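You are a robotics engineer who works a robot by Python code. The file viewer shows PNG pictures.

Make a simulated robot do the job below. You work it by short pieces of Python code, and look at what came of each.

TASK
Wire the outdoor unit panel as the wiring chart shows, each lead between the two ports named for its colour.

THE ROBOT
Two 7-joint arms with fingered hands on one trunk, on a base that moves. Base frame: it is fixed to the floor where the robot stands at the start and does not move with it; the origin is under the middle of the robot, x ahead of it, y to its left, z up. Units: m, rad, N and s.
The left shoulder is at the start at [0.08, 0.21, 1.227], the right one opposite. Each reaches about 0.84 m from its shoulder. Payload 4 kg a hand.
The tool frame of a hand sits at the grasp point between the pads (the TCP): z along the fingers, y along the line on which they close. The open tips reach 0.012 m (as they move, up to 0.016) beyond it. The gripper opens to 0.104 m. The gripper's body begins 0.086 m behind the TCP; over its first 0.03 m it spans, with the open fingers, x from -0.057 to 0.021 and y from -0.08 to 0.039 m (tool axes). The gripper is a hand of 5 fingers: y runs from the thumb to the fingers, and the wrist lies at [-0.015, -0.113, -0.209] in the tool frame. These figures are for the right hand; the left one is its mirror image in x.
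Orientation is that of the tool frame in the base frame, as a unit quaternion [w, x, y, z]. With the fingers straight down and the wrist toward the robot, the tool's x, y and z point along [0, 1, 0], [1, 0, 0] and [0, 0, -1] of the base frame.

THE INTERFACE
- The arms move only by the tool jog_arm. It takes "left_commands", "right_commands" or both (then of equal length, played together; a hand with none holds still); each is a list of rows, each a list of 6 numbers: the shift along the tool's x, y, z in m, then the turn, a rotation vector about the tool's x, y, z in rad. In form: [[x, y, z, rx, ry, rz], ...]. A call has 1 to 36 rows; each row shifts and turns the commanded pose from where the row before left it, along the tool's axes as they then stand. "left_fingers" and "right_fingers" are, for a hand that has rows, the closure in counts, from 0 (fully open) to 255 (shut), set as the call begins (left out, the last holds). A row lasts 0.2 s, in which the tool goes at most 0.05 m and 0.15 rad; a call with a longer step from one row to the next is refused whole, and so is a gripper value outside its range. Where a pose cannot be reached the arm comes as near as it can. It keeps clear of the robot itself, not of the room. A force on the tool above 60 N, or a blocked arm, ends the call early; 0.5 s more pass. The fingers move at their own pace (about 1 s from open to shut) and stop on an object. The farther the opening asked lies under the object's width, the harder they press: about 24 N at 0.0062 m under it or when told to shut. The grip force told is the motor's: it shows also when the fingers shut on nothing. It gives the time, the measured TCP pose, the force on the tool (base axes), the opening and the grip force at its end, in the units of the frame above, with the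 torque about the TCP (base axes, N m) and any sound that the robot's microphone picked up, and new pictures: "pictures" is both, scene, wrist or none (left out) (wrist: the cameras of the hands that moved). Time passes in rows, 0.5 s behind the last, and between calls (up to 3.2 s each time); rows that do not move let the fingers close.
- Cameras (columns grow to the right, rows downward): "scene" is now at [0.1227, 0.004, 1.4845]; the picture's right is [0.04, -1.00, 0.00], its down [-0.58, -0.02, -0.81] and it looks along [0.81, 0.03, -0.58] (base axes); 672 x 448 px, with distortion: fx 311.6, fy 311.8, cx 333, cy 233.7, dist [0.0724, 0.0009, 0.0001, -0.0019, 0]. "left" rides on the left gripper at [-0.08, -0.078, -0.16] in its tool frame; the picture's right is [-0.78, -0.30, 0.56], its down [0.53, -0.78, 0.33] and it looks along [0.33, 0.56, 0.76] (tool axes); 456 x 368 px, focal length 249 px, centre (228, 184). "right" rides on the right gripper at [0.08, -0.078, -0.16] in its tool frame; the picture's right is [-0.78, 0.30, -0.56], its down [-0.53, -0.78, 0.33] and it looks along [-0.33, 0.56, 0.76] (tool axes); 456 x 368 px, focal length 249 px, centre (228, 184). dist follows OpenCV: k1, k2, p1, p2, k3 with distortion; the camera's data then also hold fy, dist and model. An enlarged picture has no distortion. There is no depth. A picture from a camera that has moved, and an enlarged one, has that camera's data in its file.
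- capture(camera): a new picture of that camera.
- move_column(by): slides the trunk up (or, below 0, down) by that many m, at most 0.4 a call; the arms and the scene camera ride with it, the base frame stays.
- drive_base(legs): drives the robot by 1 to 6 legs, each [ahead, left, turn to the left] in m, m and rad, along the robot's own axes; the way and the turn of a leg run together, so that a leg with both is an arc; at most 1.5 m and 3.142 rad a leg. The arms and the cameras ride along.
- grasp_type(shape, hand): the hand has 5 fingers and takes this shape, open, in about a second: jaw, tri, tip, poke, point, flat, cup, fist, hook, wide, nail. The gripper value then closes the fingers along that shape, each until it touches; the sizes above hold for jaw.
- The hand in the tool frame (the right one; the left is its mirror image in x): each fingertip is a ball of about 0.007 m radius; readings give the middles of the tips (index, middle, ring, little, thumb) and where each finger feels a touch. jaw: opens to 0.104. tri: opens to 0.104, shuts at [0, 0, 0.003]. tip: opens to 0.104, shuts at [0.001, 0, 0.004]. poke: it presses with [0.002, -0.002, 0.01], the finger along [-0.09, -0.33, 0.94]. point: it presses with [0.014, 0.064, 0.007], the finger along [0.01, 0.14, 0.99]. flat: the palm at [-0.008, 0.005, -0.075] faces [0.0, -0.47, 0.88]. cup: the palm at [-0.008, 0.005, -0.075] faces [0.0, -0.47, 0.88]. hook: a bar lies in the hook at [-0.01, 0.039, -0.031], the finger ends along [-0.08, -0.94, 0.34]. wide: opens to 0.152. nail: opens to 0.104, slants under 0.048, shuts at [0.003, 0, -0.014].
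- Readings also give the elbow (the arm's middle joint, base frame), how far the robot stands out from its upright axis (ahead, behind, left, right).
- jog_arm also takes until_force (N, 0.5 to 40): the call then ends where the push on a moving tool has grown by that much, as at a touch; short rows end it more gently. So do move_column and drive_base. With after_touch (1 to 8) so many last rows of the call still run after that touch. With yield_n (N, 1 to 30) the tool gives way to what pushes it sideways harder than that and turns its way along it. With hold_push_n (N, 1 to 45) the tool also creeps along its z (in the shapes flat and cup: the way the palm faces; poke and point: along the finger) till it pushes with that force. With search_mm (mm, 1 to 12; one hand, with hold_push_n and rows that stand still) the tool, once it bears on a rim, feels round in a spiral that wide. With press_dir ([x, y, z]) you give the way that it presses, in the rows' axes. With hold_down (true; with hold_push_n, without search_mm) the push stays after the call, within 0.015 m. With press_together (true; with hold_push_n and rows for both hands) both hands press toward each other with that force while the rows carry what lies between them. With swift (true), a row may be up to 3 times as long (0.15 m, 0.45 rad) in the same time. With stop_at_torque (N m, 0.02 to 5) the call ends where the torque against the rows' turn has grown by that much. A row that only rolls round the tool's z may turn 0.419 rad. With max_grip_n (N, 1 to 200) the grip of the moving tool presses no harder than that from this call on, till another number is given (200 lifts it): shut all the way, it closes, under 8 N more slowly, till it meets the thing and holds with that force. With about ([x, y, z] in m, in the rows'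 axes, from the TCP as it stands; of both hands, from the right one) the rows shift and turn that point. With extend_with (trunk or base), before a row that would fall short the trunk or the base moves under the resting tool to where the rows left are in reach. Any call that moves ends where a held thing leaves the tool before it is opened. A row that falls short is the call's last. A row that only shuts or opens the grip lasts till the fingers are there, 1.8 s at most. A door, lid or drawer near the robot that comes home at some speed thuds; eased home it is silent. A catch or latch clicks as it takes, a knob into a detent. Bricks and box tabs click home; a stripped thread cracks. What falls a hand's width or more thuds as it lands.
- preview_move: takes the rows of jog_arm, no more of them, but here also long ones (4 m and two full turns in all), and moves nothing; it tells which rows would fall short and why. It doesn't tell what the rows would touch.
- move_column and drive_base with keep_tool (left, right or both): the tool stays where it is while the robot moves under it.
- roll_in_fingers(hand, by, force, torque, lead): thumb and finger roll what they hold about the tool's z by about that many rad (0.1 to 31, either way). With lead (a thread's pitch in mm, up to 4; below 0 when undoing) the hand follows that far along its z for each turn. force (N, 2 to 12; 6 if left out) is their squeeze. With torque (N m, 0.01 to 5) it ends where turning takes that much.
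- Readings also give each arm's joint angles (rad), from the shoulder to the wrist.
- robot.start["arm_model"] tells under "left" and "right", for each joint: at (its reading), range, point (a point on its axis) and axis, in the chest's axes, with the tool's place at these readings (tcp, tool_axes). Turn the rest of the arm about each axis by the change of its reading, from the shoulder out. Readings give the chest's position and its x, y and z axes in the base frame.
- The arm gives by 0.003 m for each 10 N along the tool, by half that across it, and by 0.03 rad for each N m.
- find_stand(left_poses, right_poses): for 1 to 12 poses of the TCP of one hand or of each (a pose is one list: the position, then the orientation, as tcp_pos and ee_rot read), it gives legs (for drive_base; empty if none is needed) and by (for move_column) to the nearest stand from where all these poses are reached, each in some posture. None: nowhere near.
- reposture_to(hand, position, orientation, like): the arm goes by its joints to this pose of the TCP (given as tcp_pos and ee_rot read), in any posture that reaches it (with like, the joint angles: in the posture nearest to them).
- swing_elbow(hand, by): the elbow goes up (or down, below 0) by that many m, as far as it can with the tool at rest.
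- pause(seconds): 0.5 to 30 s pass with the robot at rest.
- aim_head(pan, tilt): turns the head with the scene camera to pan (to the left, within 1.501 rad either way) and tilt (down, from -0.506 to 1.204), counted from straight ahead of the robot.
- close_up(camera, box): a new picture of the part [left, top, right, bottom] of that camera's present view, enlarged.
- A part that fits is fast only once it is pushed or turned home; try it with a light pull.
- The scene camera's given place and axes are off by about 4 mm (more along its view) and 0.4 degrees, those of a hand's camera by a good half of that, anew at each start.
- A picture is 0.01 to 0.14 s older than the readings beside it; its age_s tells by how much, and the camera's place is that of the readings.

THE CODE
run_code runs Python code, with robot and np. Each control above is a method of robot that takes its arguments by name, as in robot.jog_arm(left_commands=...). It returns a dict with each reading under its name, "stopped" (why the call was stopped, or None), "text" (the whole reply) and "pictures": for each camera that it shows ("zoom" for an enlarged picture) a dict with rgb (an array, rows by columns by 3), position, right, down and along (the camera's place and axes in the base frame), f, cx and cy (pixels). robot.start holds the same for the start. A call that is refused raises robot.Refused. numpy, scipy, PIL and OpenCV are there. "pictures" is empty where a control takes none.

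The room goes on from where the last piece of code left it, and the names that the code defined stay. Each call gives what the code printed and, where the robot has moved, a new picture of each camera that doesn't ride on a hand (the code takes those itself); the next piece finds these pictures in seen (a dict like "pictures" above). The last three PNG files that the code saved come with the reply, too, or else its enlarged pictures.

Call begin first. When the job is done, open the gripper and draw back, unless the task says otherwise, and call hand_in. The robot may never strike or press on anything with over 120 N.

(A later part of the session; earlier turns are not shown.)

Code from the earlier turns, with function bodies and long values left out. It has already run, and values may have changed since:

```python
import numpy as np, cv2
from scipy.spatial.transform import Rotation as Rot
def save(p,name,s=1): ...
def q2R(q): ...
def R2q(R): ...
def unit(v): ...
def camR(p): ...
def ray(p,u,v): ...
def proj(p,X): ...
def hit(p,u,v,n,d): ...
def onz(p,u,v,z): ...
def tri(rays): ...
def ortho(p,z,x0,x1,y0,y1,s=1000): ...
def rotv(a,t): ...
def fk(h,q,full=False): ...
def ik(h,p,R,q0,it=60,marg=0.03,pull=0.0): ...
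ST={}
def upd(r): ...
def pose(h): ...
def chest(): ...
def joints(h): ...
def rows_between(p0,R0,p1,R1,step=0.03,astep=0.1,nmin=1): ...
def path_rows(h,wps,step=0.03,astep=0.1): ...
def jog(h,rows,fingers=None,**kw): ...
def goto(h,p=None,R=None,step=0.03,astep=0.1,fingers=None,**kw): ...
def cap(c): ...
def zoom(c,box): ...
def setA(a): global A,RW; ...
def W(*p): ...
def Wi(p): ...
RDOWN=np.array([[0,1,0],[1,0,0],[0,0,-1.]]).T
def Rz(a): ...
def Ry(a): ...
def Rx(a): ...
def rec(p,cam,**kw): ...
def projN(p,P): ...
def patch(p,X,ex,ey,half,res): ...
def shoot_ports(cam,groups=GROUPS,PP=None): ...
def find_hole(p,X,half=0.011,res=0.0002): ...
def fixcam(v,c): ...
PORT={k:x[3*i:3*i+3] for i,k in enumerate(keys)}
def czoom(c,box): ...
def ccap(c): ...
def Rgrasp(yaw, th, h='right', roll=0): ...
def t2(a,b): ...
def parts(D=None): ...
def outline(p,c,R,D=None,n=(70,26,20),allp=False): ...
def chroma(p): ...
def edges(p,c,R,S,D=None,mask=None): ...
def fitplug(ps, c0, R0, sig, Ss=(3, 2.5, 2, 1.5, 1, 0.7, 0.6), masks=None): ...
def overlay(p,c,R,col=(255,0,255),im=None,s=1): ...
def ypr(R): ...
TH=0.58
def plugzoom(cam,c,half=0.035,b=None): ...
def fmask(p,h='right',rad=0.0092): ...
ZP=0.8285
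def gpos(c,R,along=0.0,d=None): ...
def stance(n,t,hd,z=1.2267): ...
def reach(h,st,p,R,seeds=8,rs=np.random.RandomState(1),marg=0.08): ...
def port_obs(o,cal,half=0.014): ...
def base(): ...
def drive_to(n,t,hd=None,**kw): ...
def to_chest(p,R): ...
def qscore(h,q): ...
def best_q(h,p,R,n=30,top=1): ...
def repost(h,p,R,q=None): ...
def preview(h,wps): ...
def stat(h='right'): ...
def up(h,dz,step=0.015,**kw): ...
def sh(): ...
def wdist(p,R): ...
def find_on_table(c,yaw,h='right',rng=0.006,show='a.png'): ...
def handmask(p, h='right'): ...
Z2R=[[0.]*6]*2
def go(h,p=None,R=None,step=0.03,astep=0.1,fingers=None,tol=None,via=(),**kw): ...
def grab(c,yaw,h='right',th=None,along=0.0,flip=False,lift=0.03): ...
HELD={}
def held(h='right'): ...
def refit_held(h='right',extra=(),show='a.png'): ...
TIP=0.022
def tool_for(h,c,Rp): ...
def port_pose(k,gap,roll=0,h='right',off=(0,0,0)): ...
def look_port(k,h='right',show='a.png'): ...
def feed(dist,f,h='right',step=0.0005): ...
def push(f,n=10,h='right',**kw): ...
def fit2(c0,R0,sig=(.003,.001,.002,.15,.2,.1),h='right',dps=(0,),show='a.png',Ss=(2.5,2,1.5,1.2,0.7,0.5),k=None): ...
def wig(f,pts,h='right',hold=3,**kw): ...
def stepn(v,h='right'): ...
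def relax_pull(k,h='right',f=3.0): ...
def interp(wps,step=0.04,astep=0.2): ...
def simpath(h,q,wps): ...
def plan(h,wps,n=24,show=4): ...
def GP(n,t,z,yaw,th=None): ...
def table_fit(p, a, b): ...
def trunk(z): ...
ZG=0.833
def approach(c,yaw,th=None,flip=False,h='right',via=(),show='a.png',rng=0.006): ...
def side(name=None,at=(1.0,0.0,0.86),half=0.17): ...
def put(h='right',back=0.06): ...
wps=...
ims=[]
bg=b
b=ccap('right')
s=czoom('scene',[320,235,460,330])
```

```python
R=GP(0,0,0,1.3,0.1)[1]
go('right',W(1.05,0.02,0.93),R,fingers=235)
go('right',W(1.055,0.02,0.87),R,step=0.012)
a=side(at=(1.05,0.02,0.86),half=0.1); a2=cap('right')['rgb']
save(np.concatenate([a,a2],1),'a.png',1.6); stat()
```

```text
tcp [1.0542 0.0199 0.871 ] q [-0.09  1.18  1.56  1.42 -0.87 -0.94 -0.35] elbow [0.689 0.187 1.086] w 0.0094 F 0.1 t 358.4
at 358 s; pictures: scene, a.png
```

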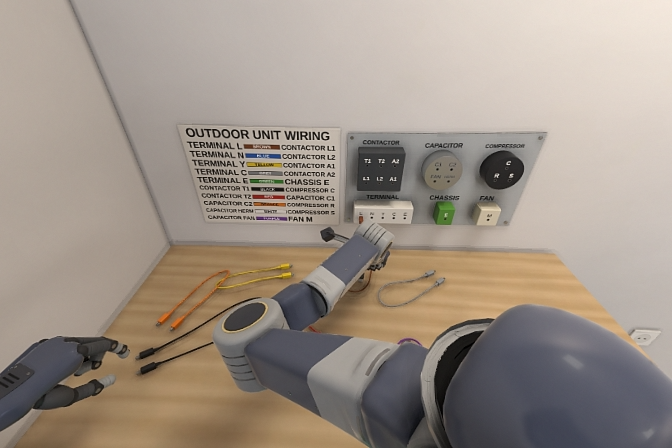

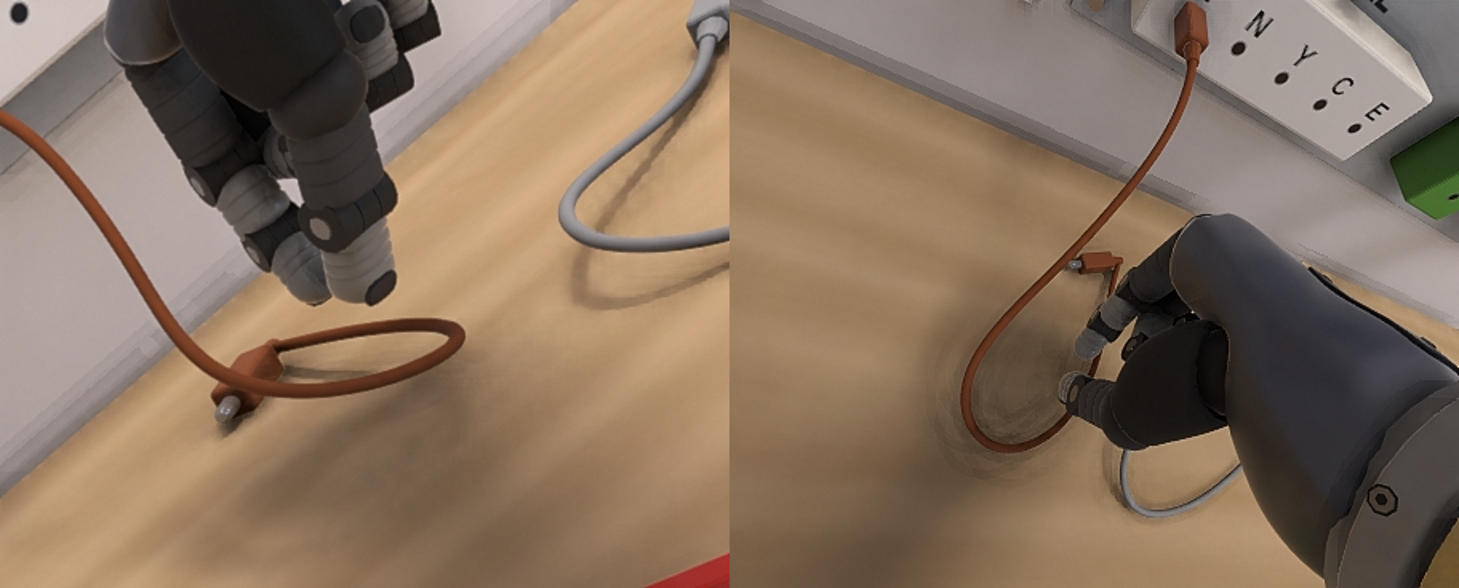

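```python
ims=[]
go('right',W(1.052,0.028,0.837),R,step=0.008); ims.append(cap('right')['rgb'])
for pp in [(0.99,0.06),(0.96,0.1),(0.955,0.14)]:
    go('right',W(*pp,0.837),R,step=0.01); ims.append(cap('right')['rgb']); print(Wi(ST['right_wrist_force']))
save(np.concatenate([np.concatenate(ims[:2],1),np.concatenate(ims[2:],1)],0),'a.png',1.3); stat()
```

```text
[ 1.252   0.1801 -0.1   ]
[0.9924 0.4303 0.9   ]
[ 1.6467 -1.0091  0.7   ]
tcp [0.9562 0.1405 0.8355] q [-0.61  1.14  1.75  1.61 -0.99 -0.78 -0.05] elbow [0.555 0.237 1.08 ] w 0.0059 F 0.0 t 366.2
at 366 s; pictures: scene, a.png
```

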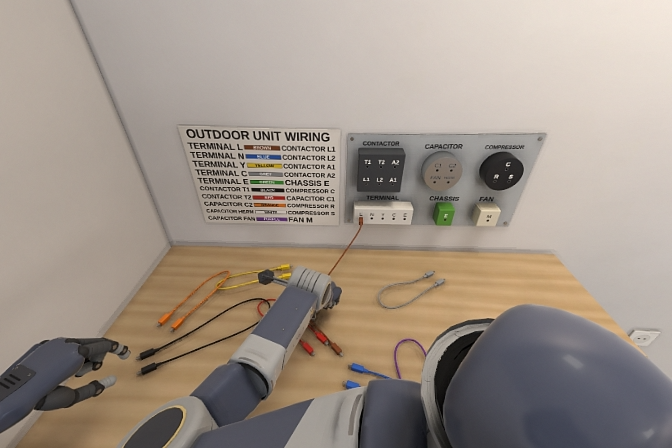

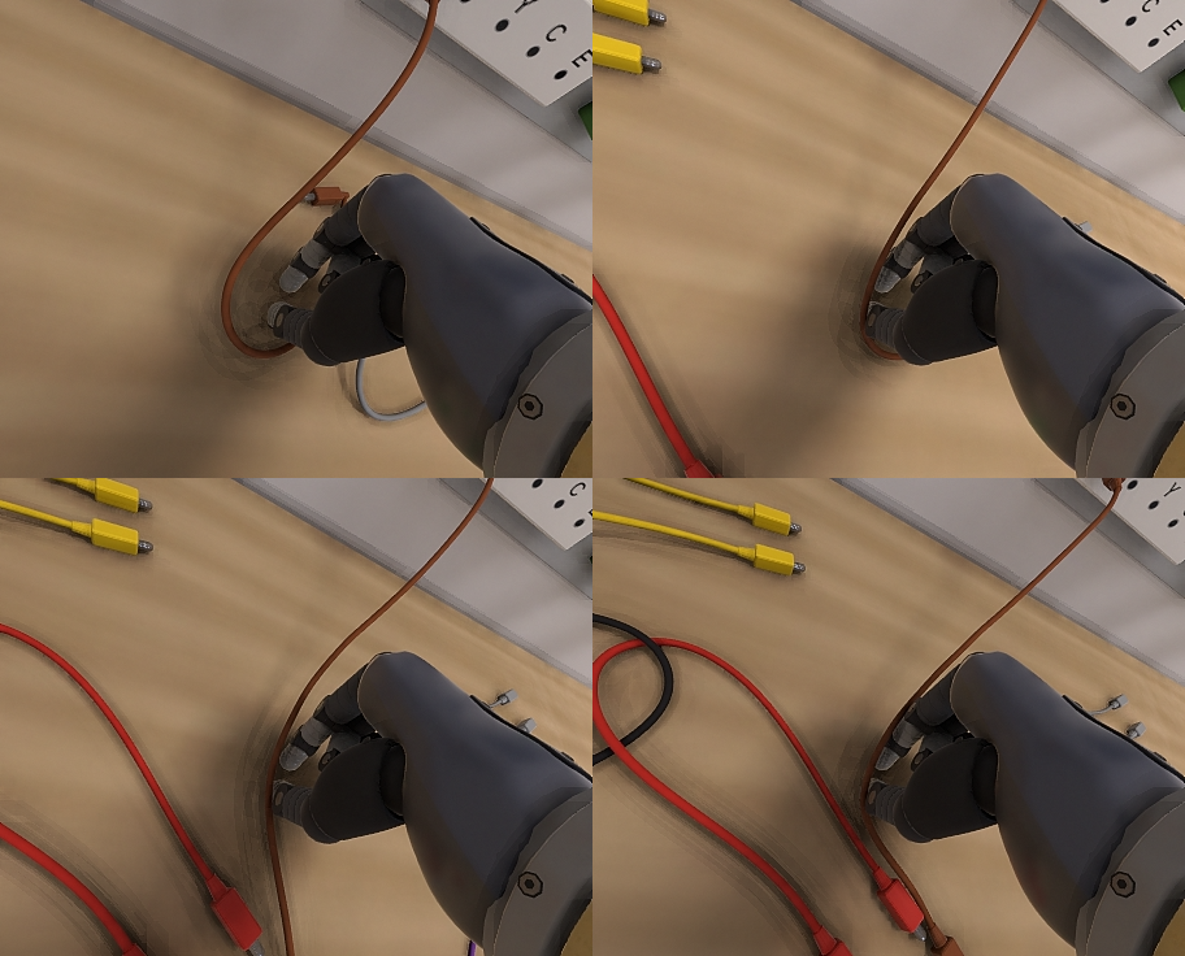

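```python
go('right',W(0.96,0.125,0.84),R,step=0.01); go('right',W(0.96,0.12,0.92),R,step=0.012)
go('right',W(0.9,-0.08,1.03),RW@Rz(0.4)@Ry(0.15)@RDOWN,fingers=195); stat()
b=ccap('right'); save(b,'a.png',2)
```

```text
tcp [ 0.9028 -0.0789  1.03  ] q [ 0.14  1.57  1.36  1.87 -1.12 -1.78 -1.53] elbow [0.752 0.157 1.196] w 0.0254 F 0.1 t 371.8
at 372 s; pictures: scene, a.png
```

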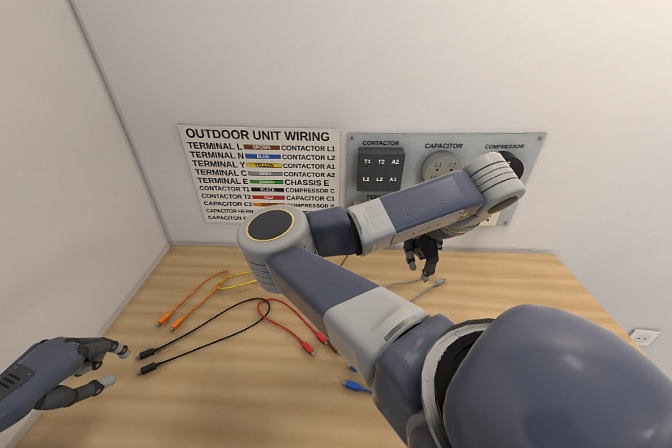

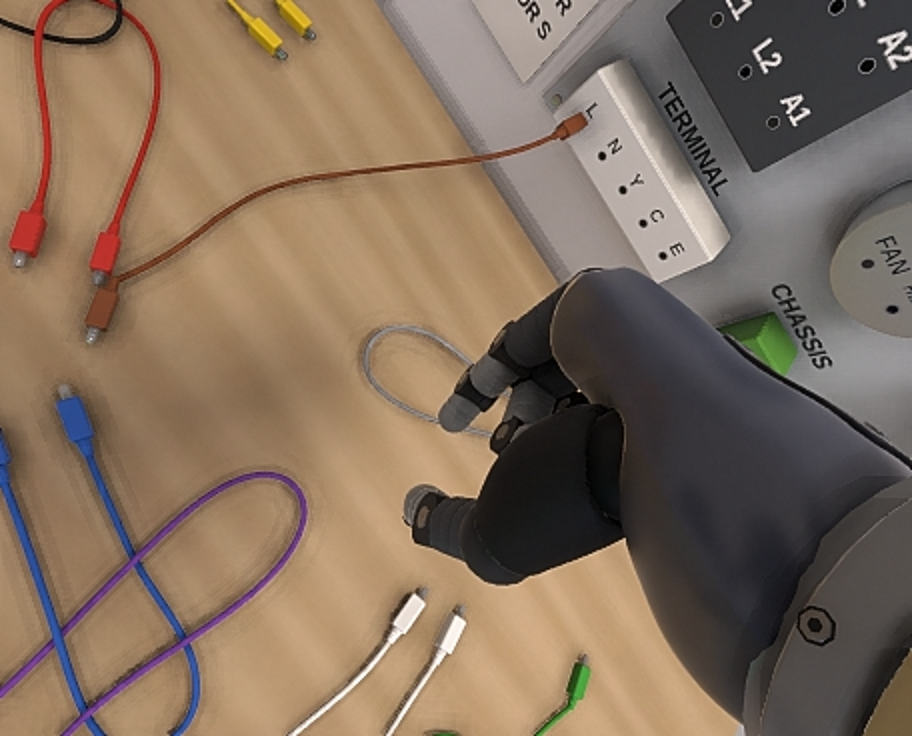

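```python
BROWN_B=table_fit(b,(102/2,308/2),(91/2,343/2))
trunk(1.09)
cn=W(1.081,-0.208,ZP)
print(wdist(*GP(1.081,-0.208,ZG,-0.72)),wdist(*GP(1.113,-0.185,ZG,-0.81)))
wps=[GP(0.95,-0.15,1.0,0.4,0.3),GP(1.05,-0.2,0.95,-0.5),GP(1.075,-0.2,0.9,-0.72),GP(1.081,-0.208,ZG,-0.72),GP(1.05,-0.19,0.87,-0.72),GP(0.94,-0.15,0.84,-0.9)]
print(preview('right',wps))
```

```text
[0.8673 0.0881 0.8285] -2.4
chest z 1.0895
0.5422953765137118 0.5893487154420233
every row is in reach
right fingertips at the last pose, as now bent (base frame): [[0.942, 0.004, 0.836], [0.93, 0.045, 0.874], [0.919, 0.059, 0.871], [0.91, 0.068, 0.871], [0.967, 0.034, 0.837]]
at 374 s; pictures: scene
```

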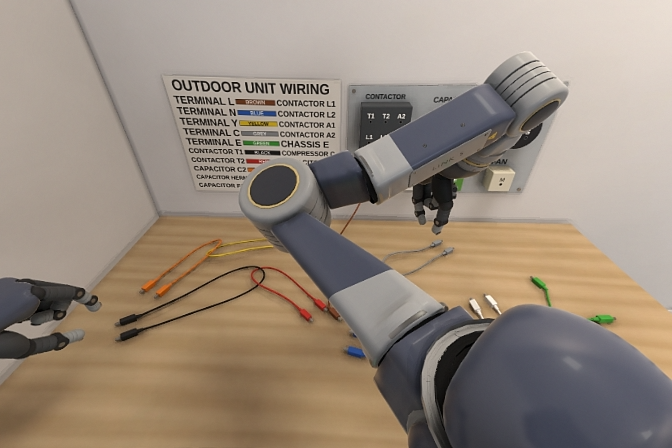

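```python
open('lib6.py','a').write('''
def guard(h='right',zmin=0.95):
    el=Wi(ST[h+'_elbow'])
    if el[2]<zmin and el[0]>0.52:
        upd(robot.swing_elbow(hand=h,by=float(zmin+0.04-el[2]))); print('elbow',el.round(3),'->',Wi(ST[h+'_elbow']).round(3))
def travel(wps,h='right',step=0.025,astep=0.1,fingers=None,chunk=8):
    rows=path_rows(h,wps,step,astep); lo=9
    for i in range(0,len(rows),chunk):
        r=jog(h,rows[i:i+chunk]+(Z2R if i+chunk>=len(rows) else []),fingers)
        lo=min(lo,ST[h+'_elbow'][2])
        if r.get('stopped'): return False
        if 'short' in r['text']: print([l for l in r['text'].split('\\n') if 'short' in l]); return False
        guard(h)
    P,Q=pose(h); ep=np.linalg.norm(P-wps[-1][0]); er=np.linalg.norm(Rot.from_matrix(Q.T@wps[-1][1]).as_rotvec())
    print('travel: err',round(ep,4),round(er,3),'lowest elbow',lo); return ep<0.01 and er<0.05
''')
exec(open('lib6.py').read())
if travel(wps[:3]):
    c,yaw,q=approach(cn,-0.72); stat()
```

```text
travel: err 0.0029 0.002 lowest elbow 1.0062
fit [ 1.0842 -0.2049  0.8285] yaw -0.941 q 0.6
fit [ 1.0847 -0.2042  0.8285] yaw -0.939 q 0.79
tcp [ 1.0841 -0.2006  0.8488] q [ 0.57  1.35  1.11  0.44 -1.89 -1.65  2.5 ] elbow [0.805 0.037 1.013] w 0.0254 F 0.0 t 385.5
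at 385 s; pictures: scene, a.png
```

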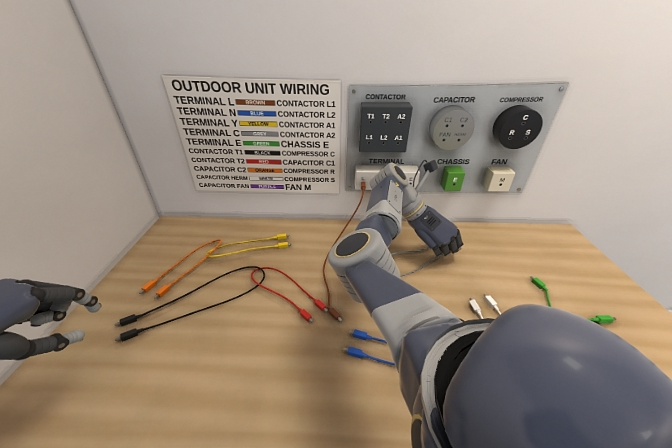

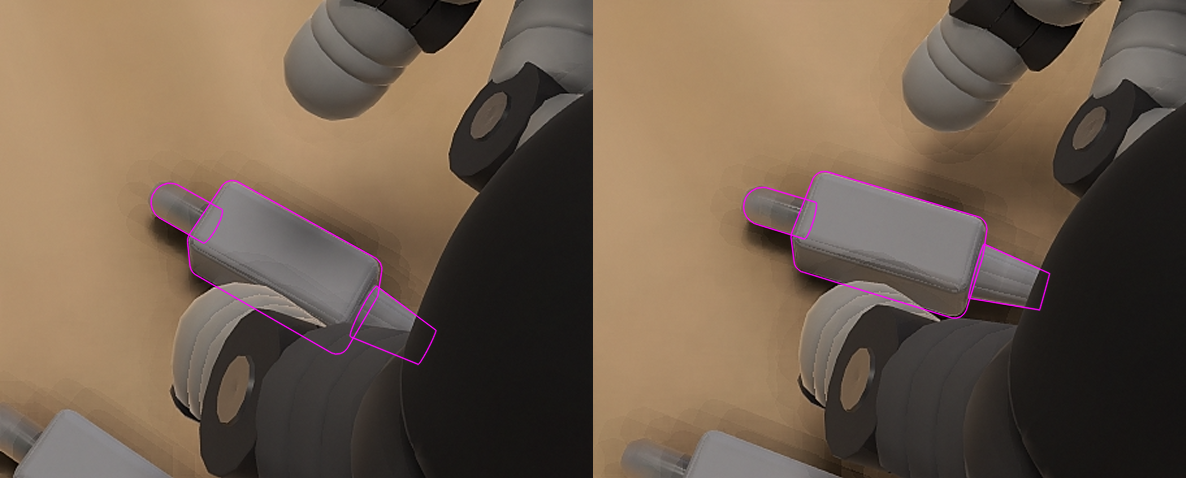

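```python
open('lib6.py','a').write('''
def grab(c,yaw,h='right',th=None,along=0.0,flip=False,lift=0.03,press=5):
    th=TH if th is None else th
    R=Rgrasp(yaw+(np.pi if flip else 0),th,h); g=gpos(c,R,along,RW@Rz(yaw)@[1,0,0])+0.001*R[:,1]
    go(h,g+[0,0,0.006],R,step=0.006,tol=0.0015)
    p=pose(h)[0]
    r=jog(h,rows_between(p,pose(h)[1],p+[0,0,-0.013],pose(h)[1],0.001),until_force=2.0)
    zt=pose(h)[0][2]; print('touch at',Wi(pose(h)[0]),'aim',Wi(g))
    if zt>ZG+0.003: print('touched high, not closing'); return False
    if press:
        dn=[float(x) for x in pose(h)[1].T@[0,0,-1.]]
        jog(h,[[0.]*6]*5,hold_push_n=press,press_dir=dn)
    jog(h,[[0.]*6]*3,fingers=255,max_grip_n=200)
    tp,tR=pose(h); ft=np.array(ST[h+'_fingertips'])
    cl=tR.T@(c-tp); cl[1]=(ft[0][1]+ft[4][1])/2
    HELD[h]=(cl,tR.T@RW@Rz(yaw)); print('z',tp[2],'w',ST[h+'_gripper_width'],'in hand',cl,'Fz',ST[h+'_wrist_force'][2])
    if lift: go(h,tp+[0,0,lift],step=0.008)
    return True
''')
exec(open('lib6.py').read())
if grab(c,yaw,along=-0.003,lift=0.04):
    p,R=port_pose('C',0.04)
    if travel([(pose('right')[0]+W(-0.01,0.02,0.06),Rgrasp(-0.4,TH)),(p,R)],step=0.015):
        c,R=fit2(*held(),dps=(0,-0.1,0.1),k='C'); stat()
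```

```text
STOPPED: stopped in row 9 (right hand): the force on the tool changed by as much as was asked; the commanded pose now lies on the row's line, as far along as the tool got
touch at [ 1.0807 -0.2009  0.8313] aim [ 1.0809 -0.2008  0.833 ]
z 0.8314 w 0.0071 in hand [ 0.0015 -0.0016  0.0045] Fz 2.9
travel: err 0.0031 0.004 lowest elbow 1.0064
held [ 3.5744 -1.0913  6.8445] ypr [ 0.0236  0.0109 -0.1263] q 0.34 w 0.0062 10.8
tip-port [-38.825    1.8835   1.2135] centre-axis [1.3651 0.9728] pinch-axis [-65.9143   0.2305   2.1909]
tcp [ 1.1405 -0.0761  0.9648] q [ 0.15  1.39  1.09  1.1  -1.62 -1.18  1.42] elbow [0.75  0.15  1.028] w 0.0062 F 10.8 t 397.0
at 397 s; pictures: scene, a.png
```

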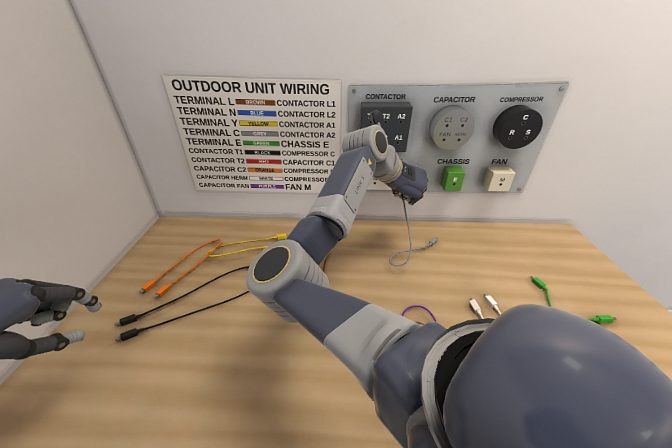

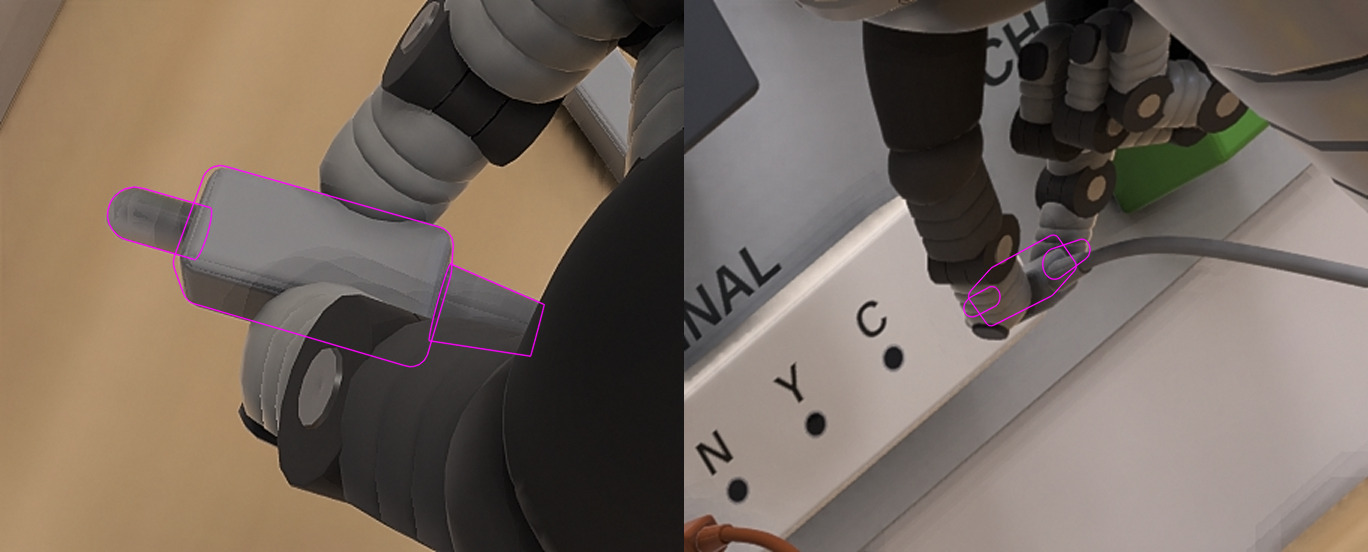

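```python
print(ST['right_fingertips'],ST['right_touch'])
go('left',W(0.74,0.42,0.925),RW@Rz(-0.45)@Ry(-0.7)@RDOWN); stat('left')
go('right',W(1.1,-0.05,0.95),Rgrasp(0.8,TH),step=0.015); stat()
c,R=held(); z=plugzoom('right',c,0.028); zl=plugzoom('left',c,0.03)
save(np.concatenate([overlay(z,c,R,s=1.6),overlay(zl,c,R,s=1.6)],1),'a.png'); print(ST['right_fingertips'],ST['right_touch'])
```

```text
[[0.0006, 0.0097, 0.0041], [-0.0073, -0.0035, -0.0576], [-0.0251, -0.0046, -0.0654], [-0.0369, -0.0063, -0.0699], [0.0004, -0.0123, 0.0023]] [[0.0013, 0.0054, 0.0039], None, None, None, [-0.0001, -0.0071, 0.0033]]
tcp [0.7383 0.4207 0.9248] q [-0.1   0.65  0.04  1.48  1.14 -1.37 -0.93] elbow [0.359 0.366 0.836] w 0.0243 F 0.0 t 399.2
tcp [ 1.1024 -0.051   0.9488] q [ 0.11  1.42  1.32  1.53 -0.86 -1.16  0.1 ] elbow [0.747 0.162 1.041] w 0.0069 F 10.6 t 401.2
[[0.0006, 0.0097, 0.0041], [-0.0073, -0.0035, -0.0576], [-0.0251, -0.0046, -0.0654], [-0.0369, -0.0063, -0.0699], [0.0025, -0.0121, 0.0029]] [[0.0008, 0.0047, 0.0039], None, None, None, [0.0017, -0.0072, 0.0024]]
at 401 s; pictures: scene, a.png
```

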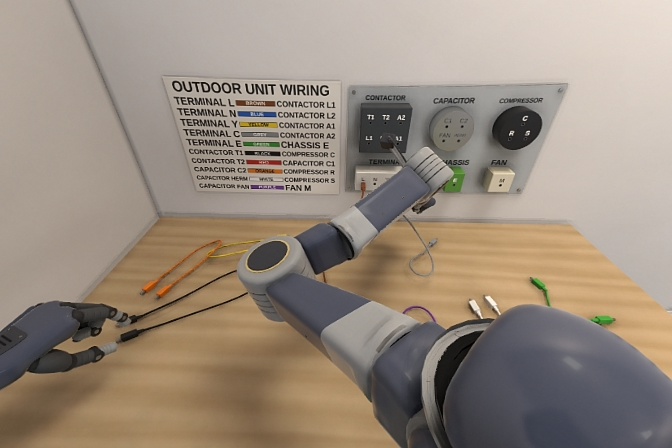

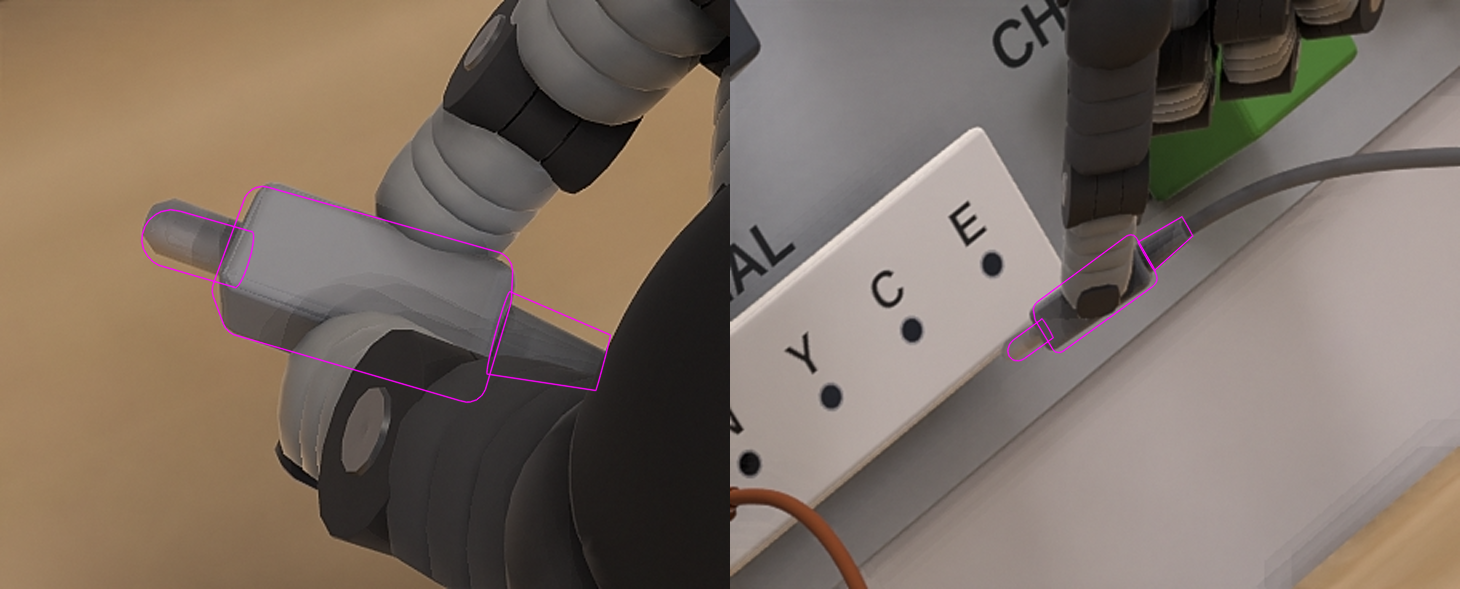

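```python
open('lib7.py','w').write('''
NOM=lambda h='right': Rgrasp(0,TH,h).T@RW
def fit1(h='right',pitch=0.04,k=None):
    tp,tR=pose(h); c0,R0=held(h); ft=np.array(ST[h+'_fingertips']); ym=(ft[0][1]+ft[4][1])/2
    c0=c0+tR[:,1]*(ym-HELD[h][0][1])
    z=plugzoom(h,c0+R0[:,0]*0.008,0.028); m=fmask(z,h,0.0078)|handmask(z,h); best=None
    for dy,dx in ((0,0),(-0.08,0),(0.08,0),(0,0.002),(0,-0.002)):
        f=fitplug([z],c0+R0[:,0]*dx,R0@Rz(dy),[.003,.001,.0006,.05,pitch,.12],Ss=(2.5,2,1.2,0.7,0.5),masks=[m])
        if best is None or f[2]>best[2]+0.02: best=f
    c,R,q=best; HELD[h]=(tR.T@(c-tp),tR.T@R); B=NOM(h).T@HELD[h][1]
    print('held',(HELD[h][0]*1000).round(1),'yaw,pitch,roll in hand',ypr(RW@B).round(3),'q',round(q,2),'w',ST[h+'_gripper_width'],ST[h+'_gripper_force'])
    im=overlay(z,c,R,s=1.3)
    if k:
        a=np.linspace(0,2*np.pi,40); ring=PORT[k]+0.0036*(np.cos(a)[:,None]*W(0,1,0)+np.sin(a)[:,None]*W(0,0,1))
        cv2.polylines(im,[((projN(z,ring)*1.3-.5)*16).astype(np.int32)],True,(0,255,0),1,cv2.LINE_AA,4)
        print(' tip-port',((Wi(c+R[:,0]*TIP)-Wi(PORT[k]))*1000).round(1),'ypr',ypr(R).round(3))
    return im
def aim_pose(k,gap,h='right',roll=None):
    # keep the hand's roll; only line the pin up
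    cl,Rl=HELD[h]; Rn=Rgrasp(0,TH,h,roll or 0); d=Rn@Rl[:,0]; n=W(1,0,0); ax=np.cross(d,n); s=np.linalg.norm(ax)
    R=(rotv(ax/s,np.arcsin(s)) if s>1e-6 else np.eye(3))@Rn
    return PORT[k]+W(-gap-TIP,0,0)-R@cl,R
def heard(r): return [l for l in r['text'].split('\\n') if not l.startswith(('left_','right_','clock','trunk','robot x','stands','chest','head pan','right joints','left joints'))]
def lineup(k,roll=None,show='a.png'):
    go('right',*aim_pose(k,0.014,roll=roll),step=0.01,tol=0.002); a=fit1(k=k)
    go('right',*aim_pose(k,0.004,roll=roll),step=0.005,tol=0.001); b=fit1(k=k)
    if show: save(np.concatenate([a,b],1),show)
''')
exec(open('lib7.py').read())
go('right',*aim_pose('C',0.04),step=0.015)
lineup('C'); stat()
```

```text
held [ 2.4 -1.2  5.8] yaw,pitch,roll in hand [ 0.112  0.01  -0.126] q 0.49 w 0.0062 10.7
 tip-port [-14.4   3.8   0.6] ypr [ 0.099  0.006 -0.127]
held [ 3.2 -1.6  6.3] yaw,pitch,roll in hand [ 0.046  0.038 -0.095] q 0.45 w 0.0063 10.9
 tip-port [-3.7 -1.  -0.5] ypr [-0.07   0.03  -0.092]
tcp [ 1.1761 -0.0766  0.9625] q [ 0.3   1.46  1.05  0.74 -1.74 -1.28  1.72] elbow [0.779 0.115 1.051] w 0.0063 F 10.9 t 407.2
at 407 s; pictures: scene, a.png
```

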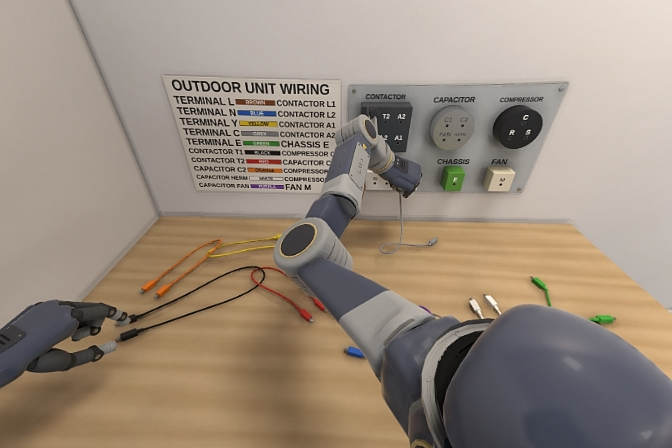

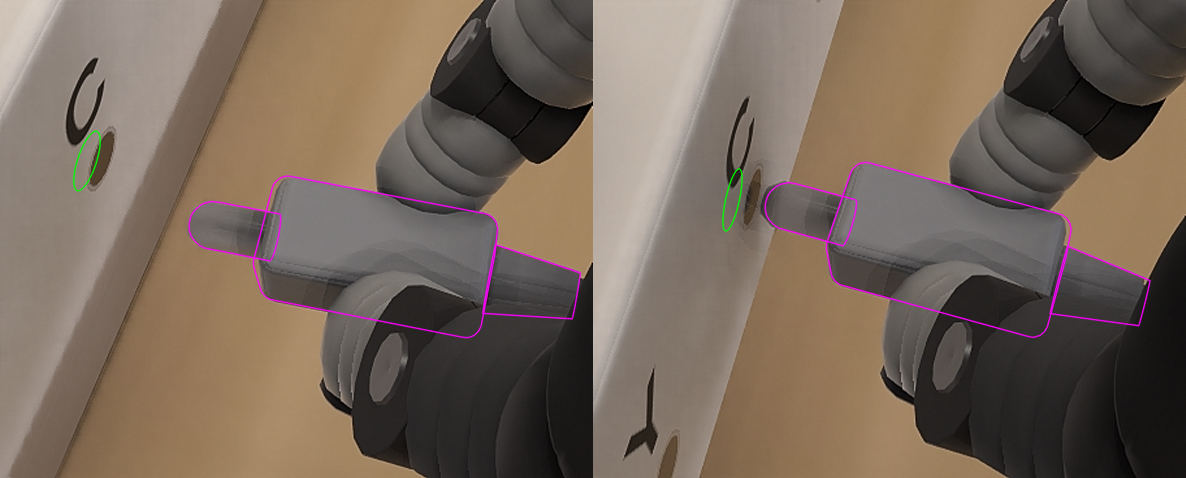

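```python
PORT_MAP=dict(PORT); PORT={k:v+W(-0.0017,-0.0008,0) for k,v in PORT_MAP.items()}
def seek(k,f=12,mm=3,n=15):
    p0,R=pose('right'); r=jog('right',[[0.]*6]*n,hold_push_n=f,press_dir=[float(x) for x in R.T@W(1,0,0)],search_mm=mm)
    c,Rp=held(); print('moved',((Wi(pose('right')[0])-Wi(p0))*1000).round(1),'tip-port',((Wi(c+Rp[:,0]*TIP)-Wi(PORT[k]))*1000).round(1),'F',Wi(r['right_wrist_force']).round(1),heard(r),r['clock'])
    return 'snap' in r['text'].split('heard')[-1] and 'heard' in r['text']
def pz(k,half=0.025): return plugzoom('right',PORT[k]+W(-0.012,0,0),half)
print(seek('C')); save(np.concatenate([pz('C')['rgb'],plugzoom('left',PORT['C'],0.04)['rgb']],1),'a.png',1.4)
```

```text
STOPPED: stopped in row 15 (right hand): it sank and bears again, or is held from two sides; the commanded pose is now the measured one
moved [9.2 1.2 2.8] tip-port [7.1 1.6 1.4] F [-4.5  0.7  0. ] ['the right tool went since the first touch: [0.0044, 0.0016, 0.002]', 'stopped in row 15 (right hand): it sank and bears again, or is held from two sides; the commanded pose is now the measured one'] 418.9
False
at 419 s; pictures: scene, a.png
```

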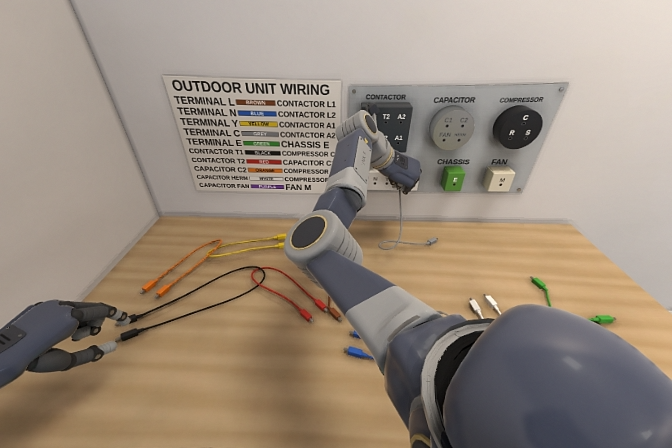

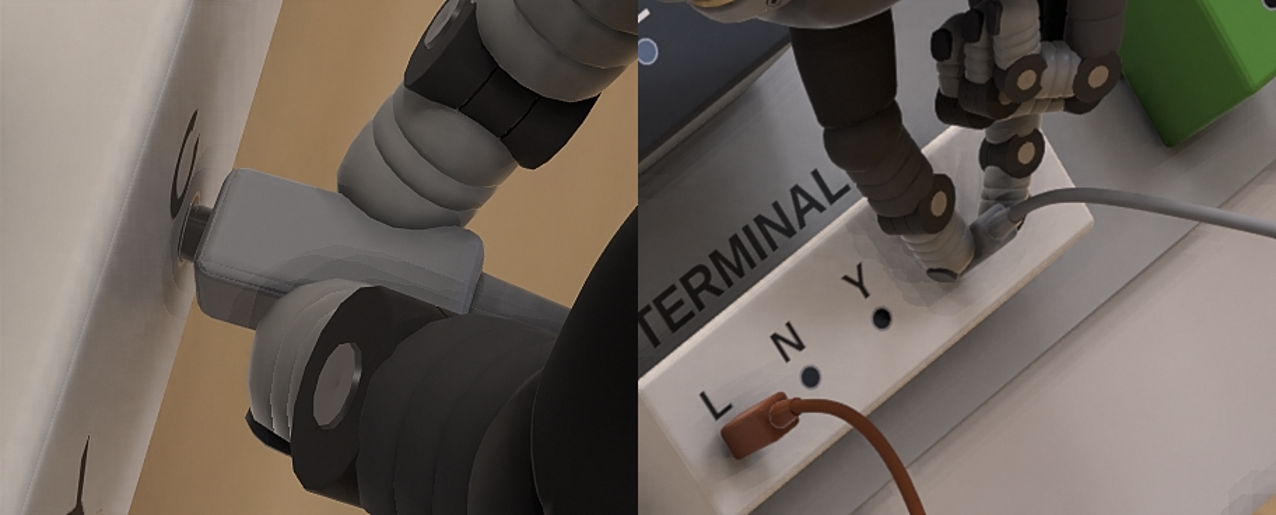

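```python
def snapped(r): return any('heard' in l and 'snap' in l for l in r['text'].split('\n'))
def pinch_off(k):
    tp,tR=pose('right'); ft=np.array(ST['right_fingertips']); return (Wi(tp+tR@((ft[0]+ft[4])/2))-Wi(PORT[k]))*1000
print(pinch_off('C'))
r=wig(11,[(-0.3,-0.6),(-0.6,-1.2),(-0.9,-1.8),(-1,-2.2),(-1,-2.2),(-1,-2.2)],hold=6); print(snapped(r),pinch_off('C'))
save(pz('C'),'a.png',1.4)
```

```text
[-17.7628   3.3312   3.1943]
moved [ 2.1921 -0.8029 -0.5   ] F [-9.0448  2.2453  0.8   ] [-9.0017  2.0343  1.49  ] w 0.0052 23.9
['heard: snap']
True [-15.7873   2.698    2.496 ]
at 422 s; pictures: scene, a.png
```

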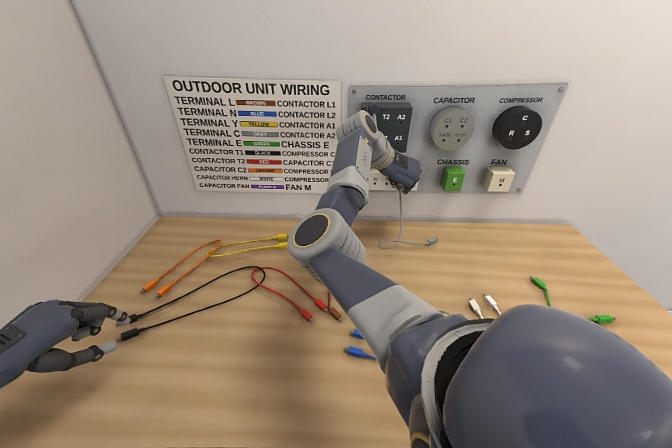

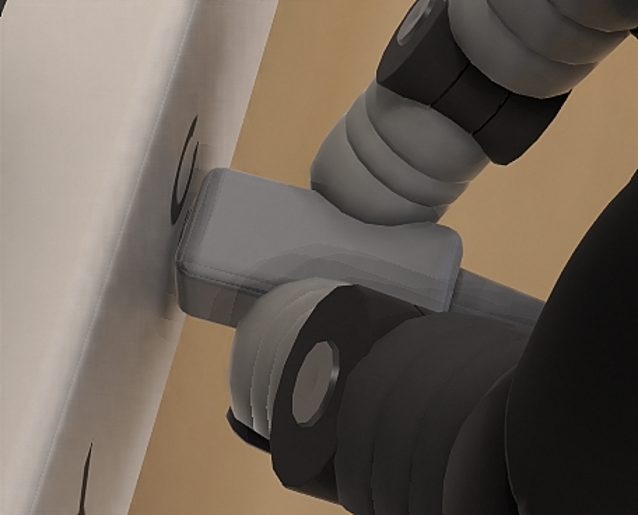

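```python
open('lib7.py','a').write('''
def nudge(v,h='right',n=3):
    p,R=pose(h); r=jog(h,[[float(x) for x in R.T@W(v)]+[0.,0.,0.]]+[[0.]*6]*n); return Wi(r[h+'_mean force']),r
def release(k,pull=2.5,away=(-0.05,0,0.06),show='a.png'):
    F=Wi(ST['right_wrist_force']); hs=[]
    for i in range(7):
        d=np.clip((F[0]-pull-0.3)/2200,-0.003,-0.0007); F,r=nudge((d,0,0)); hs+=[l for l in r['text'].split('\\n') if 'heard' in l]
        if F[0]>pull-0.5: break
    print('pull',F.round(1),hs); a=pz(k)['rgb']
    F,r=nudge((max(0,F[0])/2000,0,0))
    jog('right',[[0.]*6]*3,fingers=208)
    p,R=pose('right'); go('right',p+W(away),step=0.01,via=[(p+W(-0.008,0,0.015),None)])
    b=plugzoom('right',PORT[k]+W(-0.012,0,0),0.035)['rgb']
    if show: save(np.concatenate([a,b],1),show,1.2)
''')
exec(open('lib7.py').read())
release('C')
go('right',W(0.98,-0.2,1.0),RW@Rz(0.1)@Ry(0.1)@RDOWN,fingers=195); stat()
b=ccap('right'); save(b,'b.png',2)
```

```text
pull [2.8 2.1 1.8] []
tcp [ 0.9812 -0.1984  1.0005] q [ 0.53  1.74  1.29  1.42 -1.17 -1.7  -1.21] elbow [0.804 0.052 1.137] w 0.0242 F 0.0 t 433.9
at 434 s; pictures: scene, a.png, b.png
```

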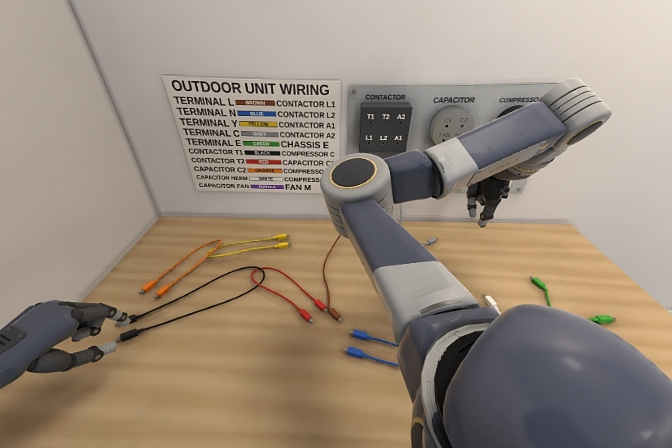

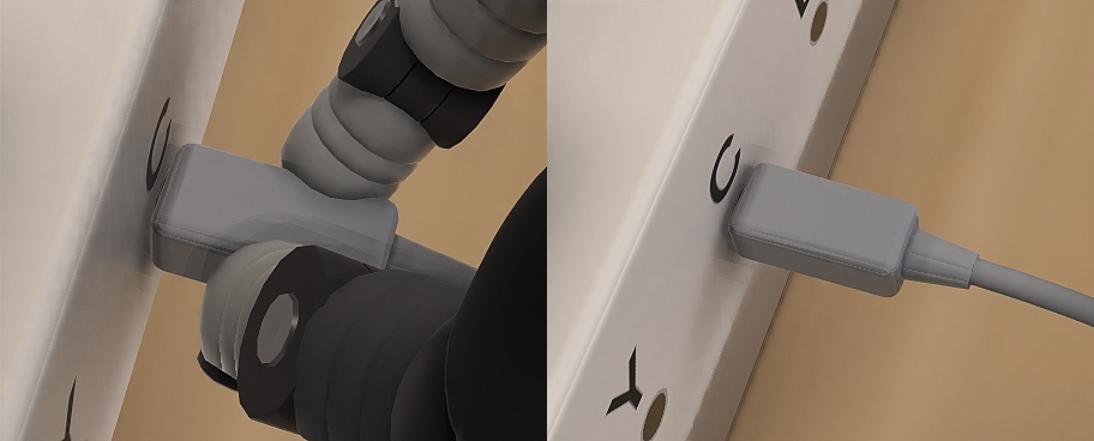

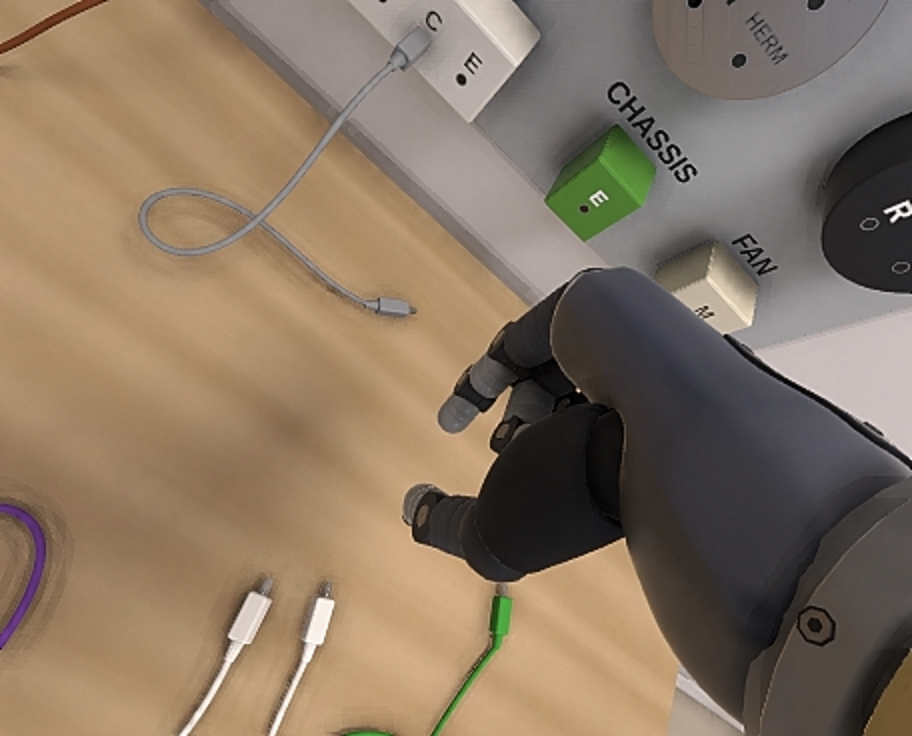

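```python
c,yaw=table_fit(b,(393/2,306/2),(417/2,311/2))
print(preview('right',[GP(1.08,-0.2,0.93,2.2,0),GP(*Wi(c)[:2],ZG,2.2,0),GP(1.05,-0.18,0.87,2.2,0),GP(0.94,-0.14,0.84,2.6,0)]))
if travel([GP(1.07,-0.2,0.95,2.2,0)]):
    c,yaw,q=approach(c,yaw,0,True); stat(); save(cap('left'),'b.png',1.5)
```

```text
[ 1.129  -0.1721  0.8285] -0.98
every row is in reach
right fingertips at the last pose, as now bent (base frame): [[0.957, 0.045, 0.835], [0.957, 0.02, 0.886], [0.971, 0.012, 0.894], [0.98, 0.006, 0.901], [0.943, 0.009, 0.836]]
travel: err 0.0024 0.006 lowest elbow 1.1271
fit [ 1.1269 -0.1732  0.8285] yaw -0.957 q 0.89
fit [ 1.1285 -0.1732  0.8285] yaw -0.959 q 0.84
tcp [ 1.1244 -0.1745  0.8477] q [ 0.86  1.5   1.54  0.62 -0.87 -1.39 -1.39] elbow [ 0.824 -0.043  1.069] w 0.0241 F 0.1 t 438.2
at 438 s; pictures: scene, a.png, b.png
```

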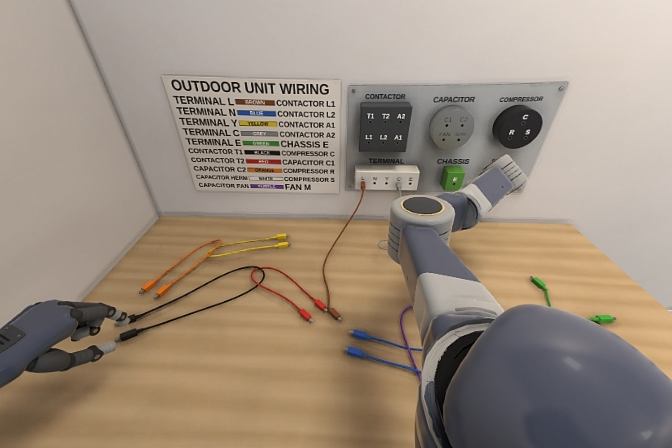

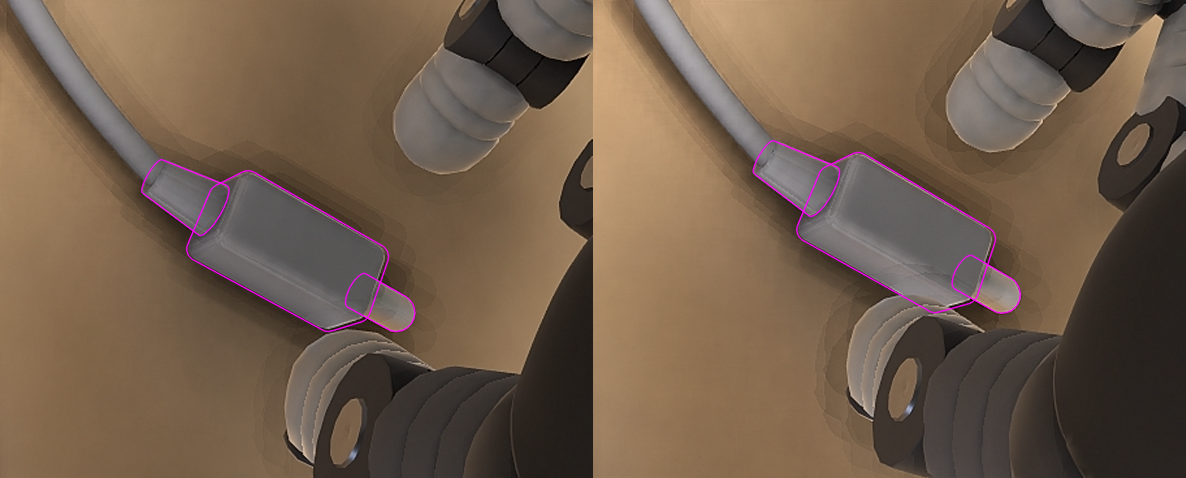

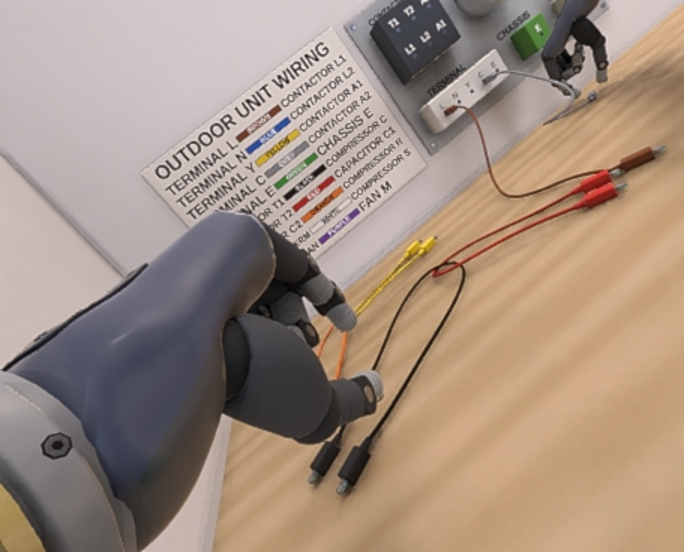

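```python
if grab(c,yaw,th=0,flip=True,lift=0.03,press=0):
    travel([GP(1.02,-0.19,0.87,2.2,0),GP(0.93,-0.145,0.87,2.2,0)],step=0.012)
    a=side(at=(1.05,-0.1,0.87),half=0.13); save(np.concatenate([a,cap('right')['rgb']],1),'a.png',1.6); stat()
```

```text
STOPPED: stopped in row 10 (right hand): the force on the tool changed by as much as was asked; the commanded pose now lies on the row's line, as far along as the tool got
touch at [ 1.1285 -0.1721  0.8337] aim [ 1.1293 -0.1726  0.833 ]
z 0.8337 w 0.0044 in hand [-0.0008  0.0001  0.0052] Fz 0.9
travel: err 0.0047 0.004 lowest elbow 1.0648
tcp [ 0.9327 -0.1453  0.8662] q [ 0.47  1.52  1.58  1.67 -0.92 -1.82 -1.92] elbow [0.805 0.075 1.078] w 0.0044 F 24.2 t 451.1
at 451 s; pictures: scene, a.png
```

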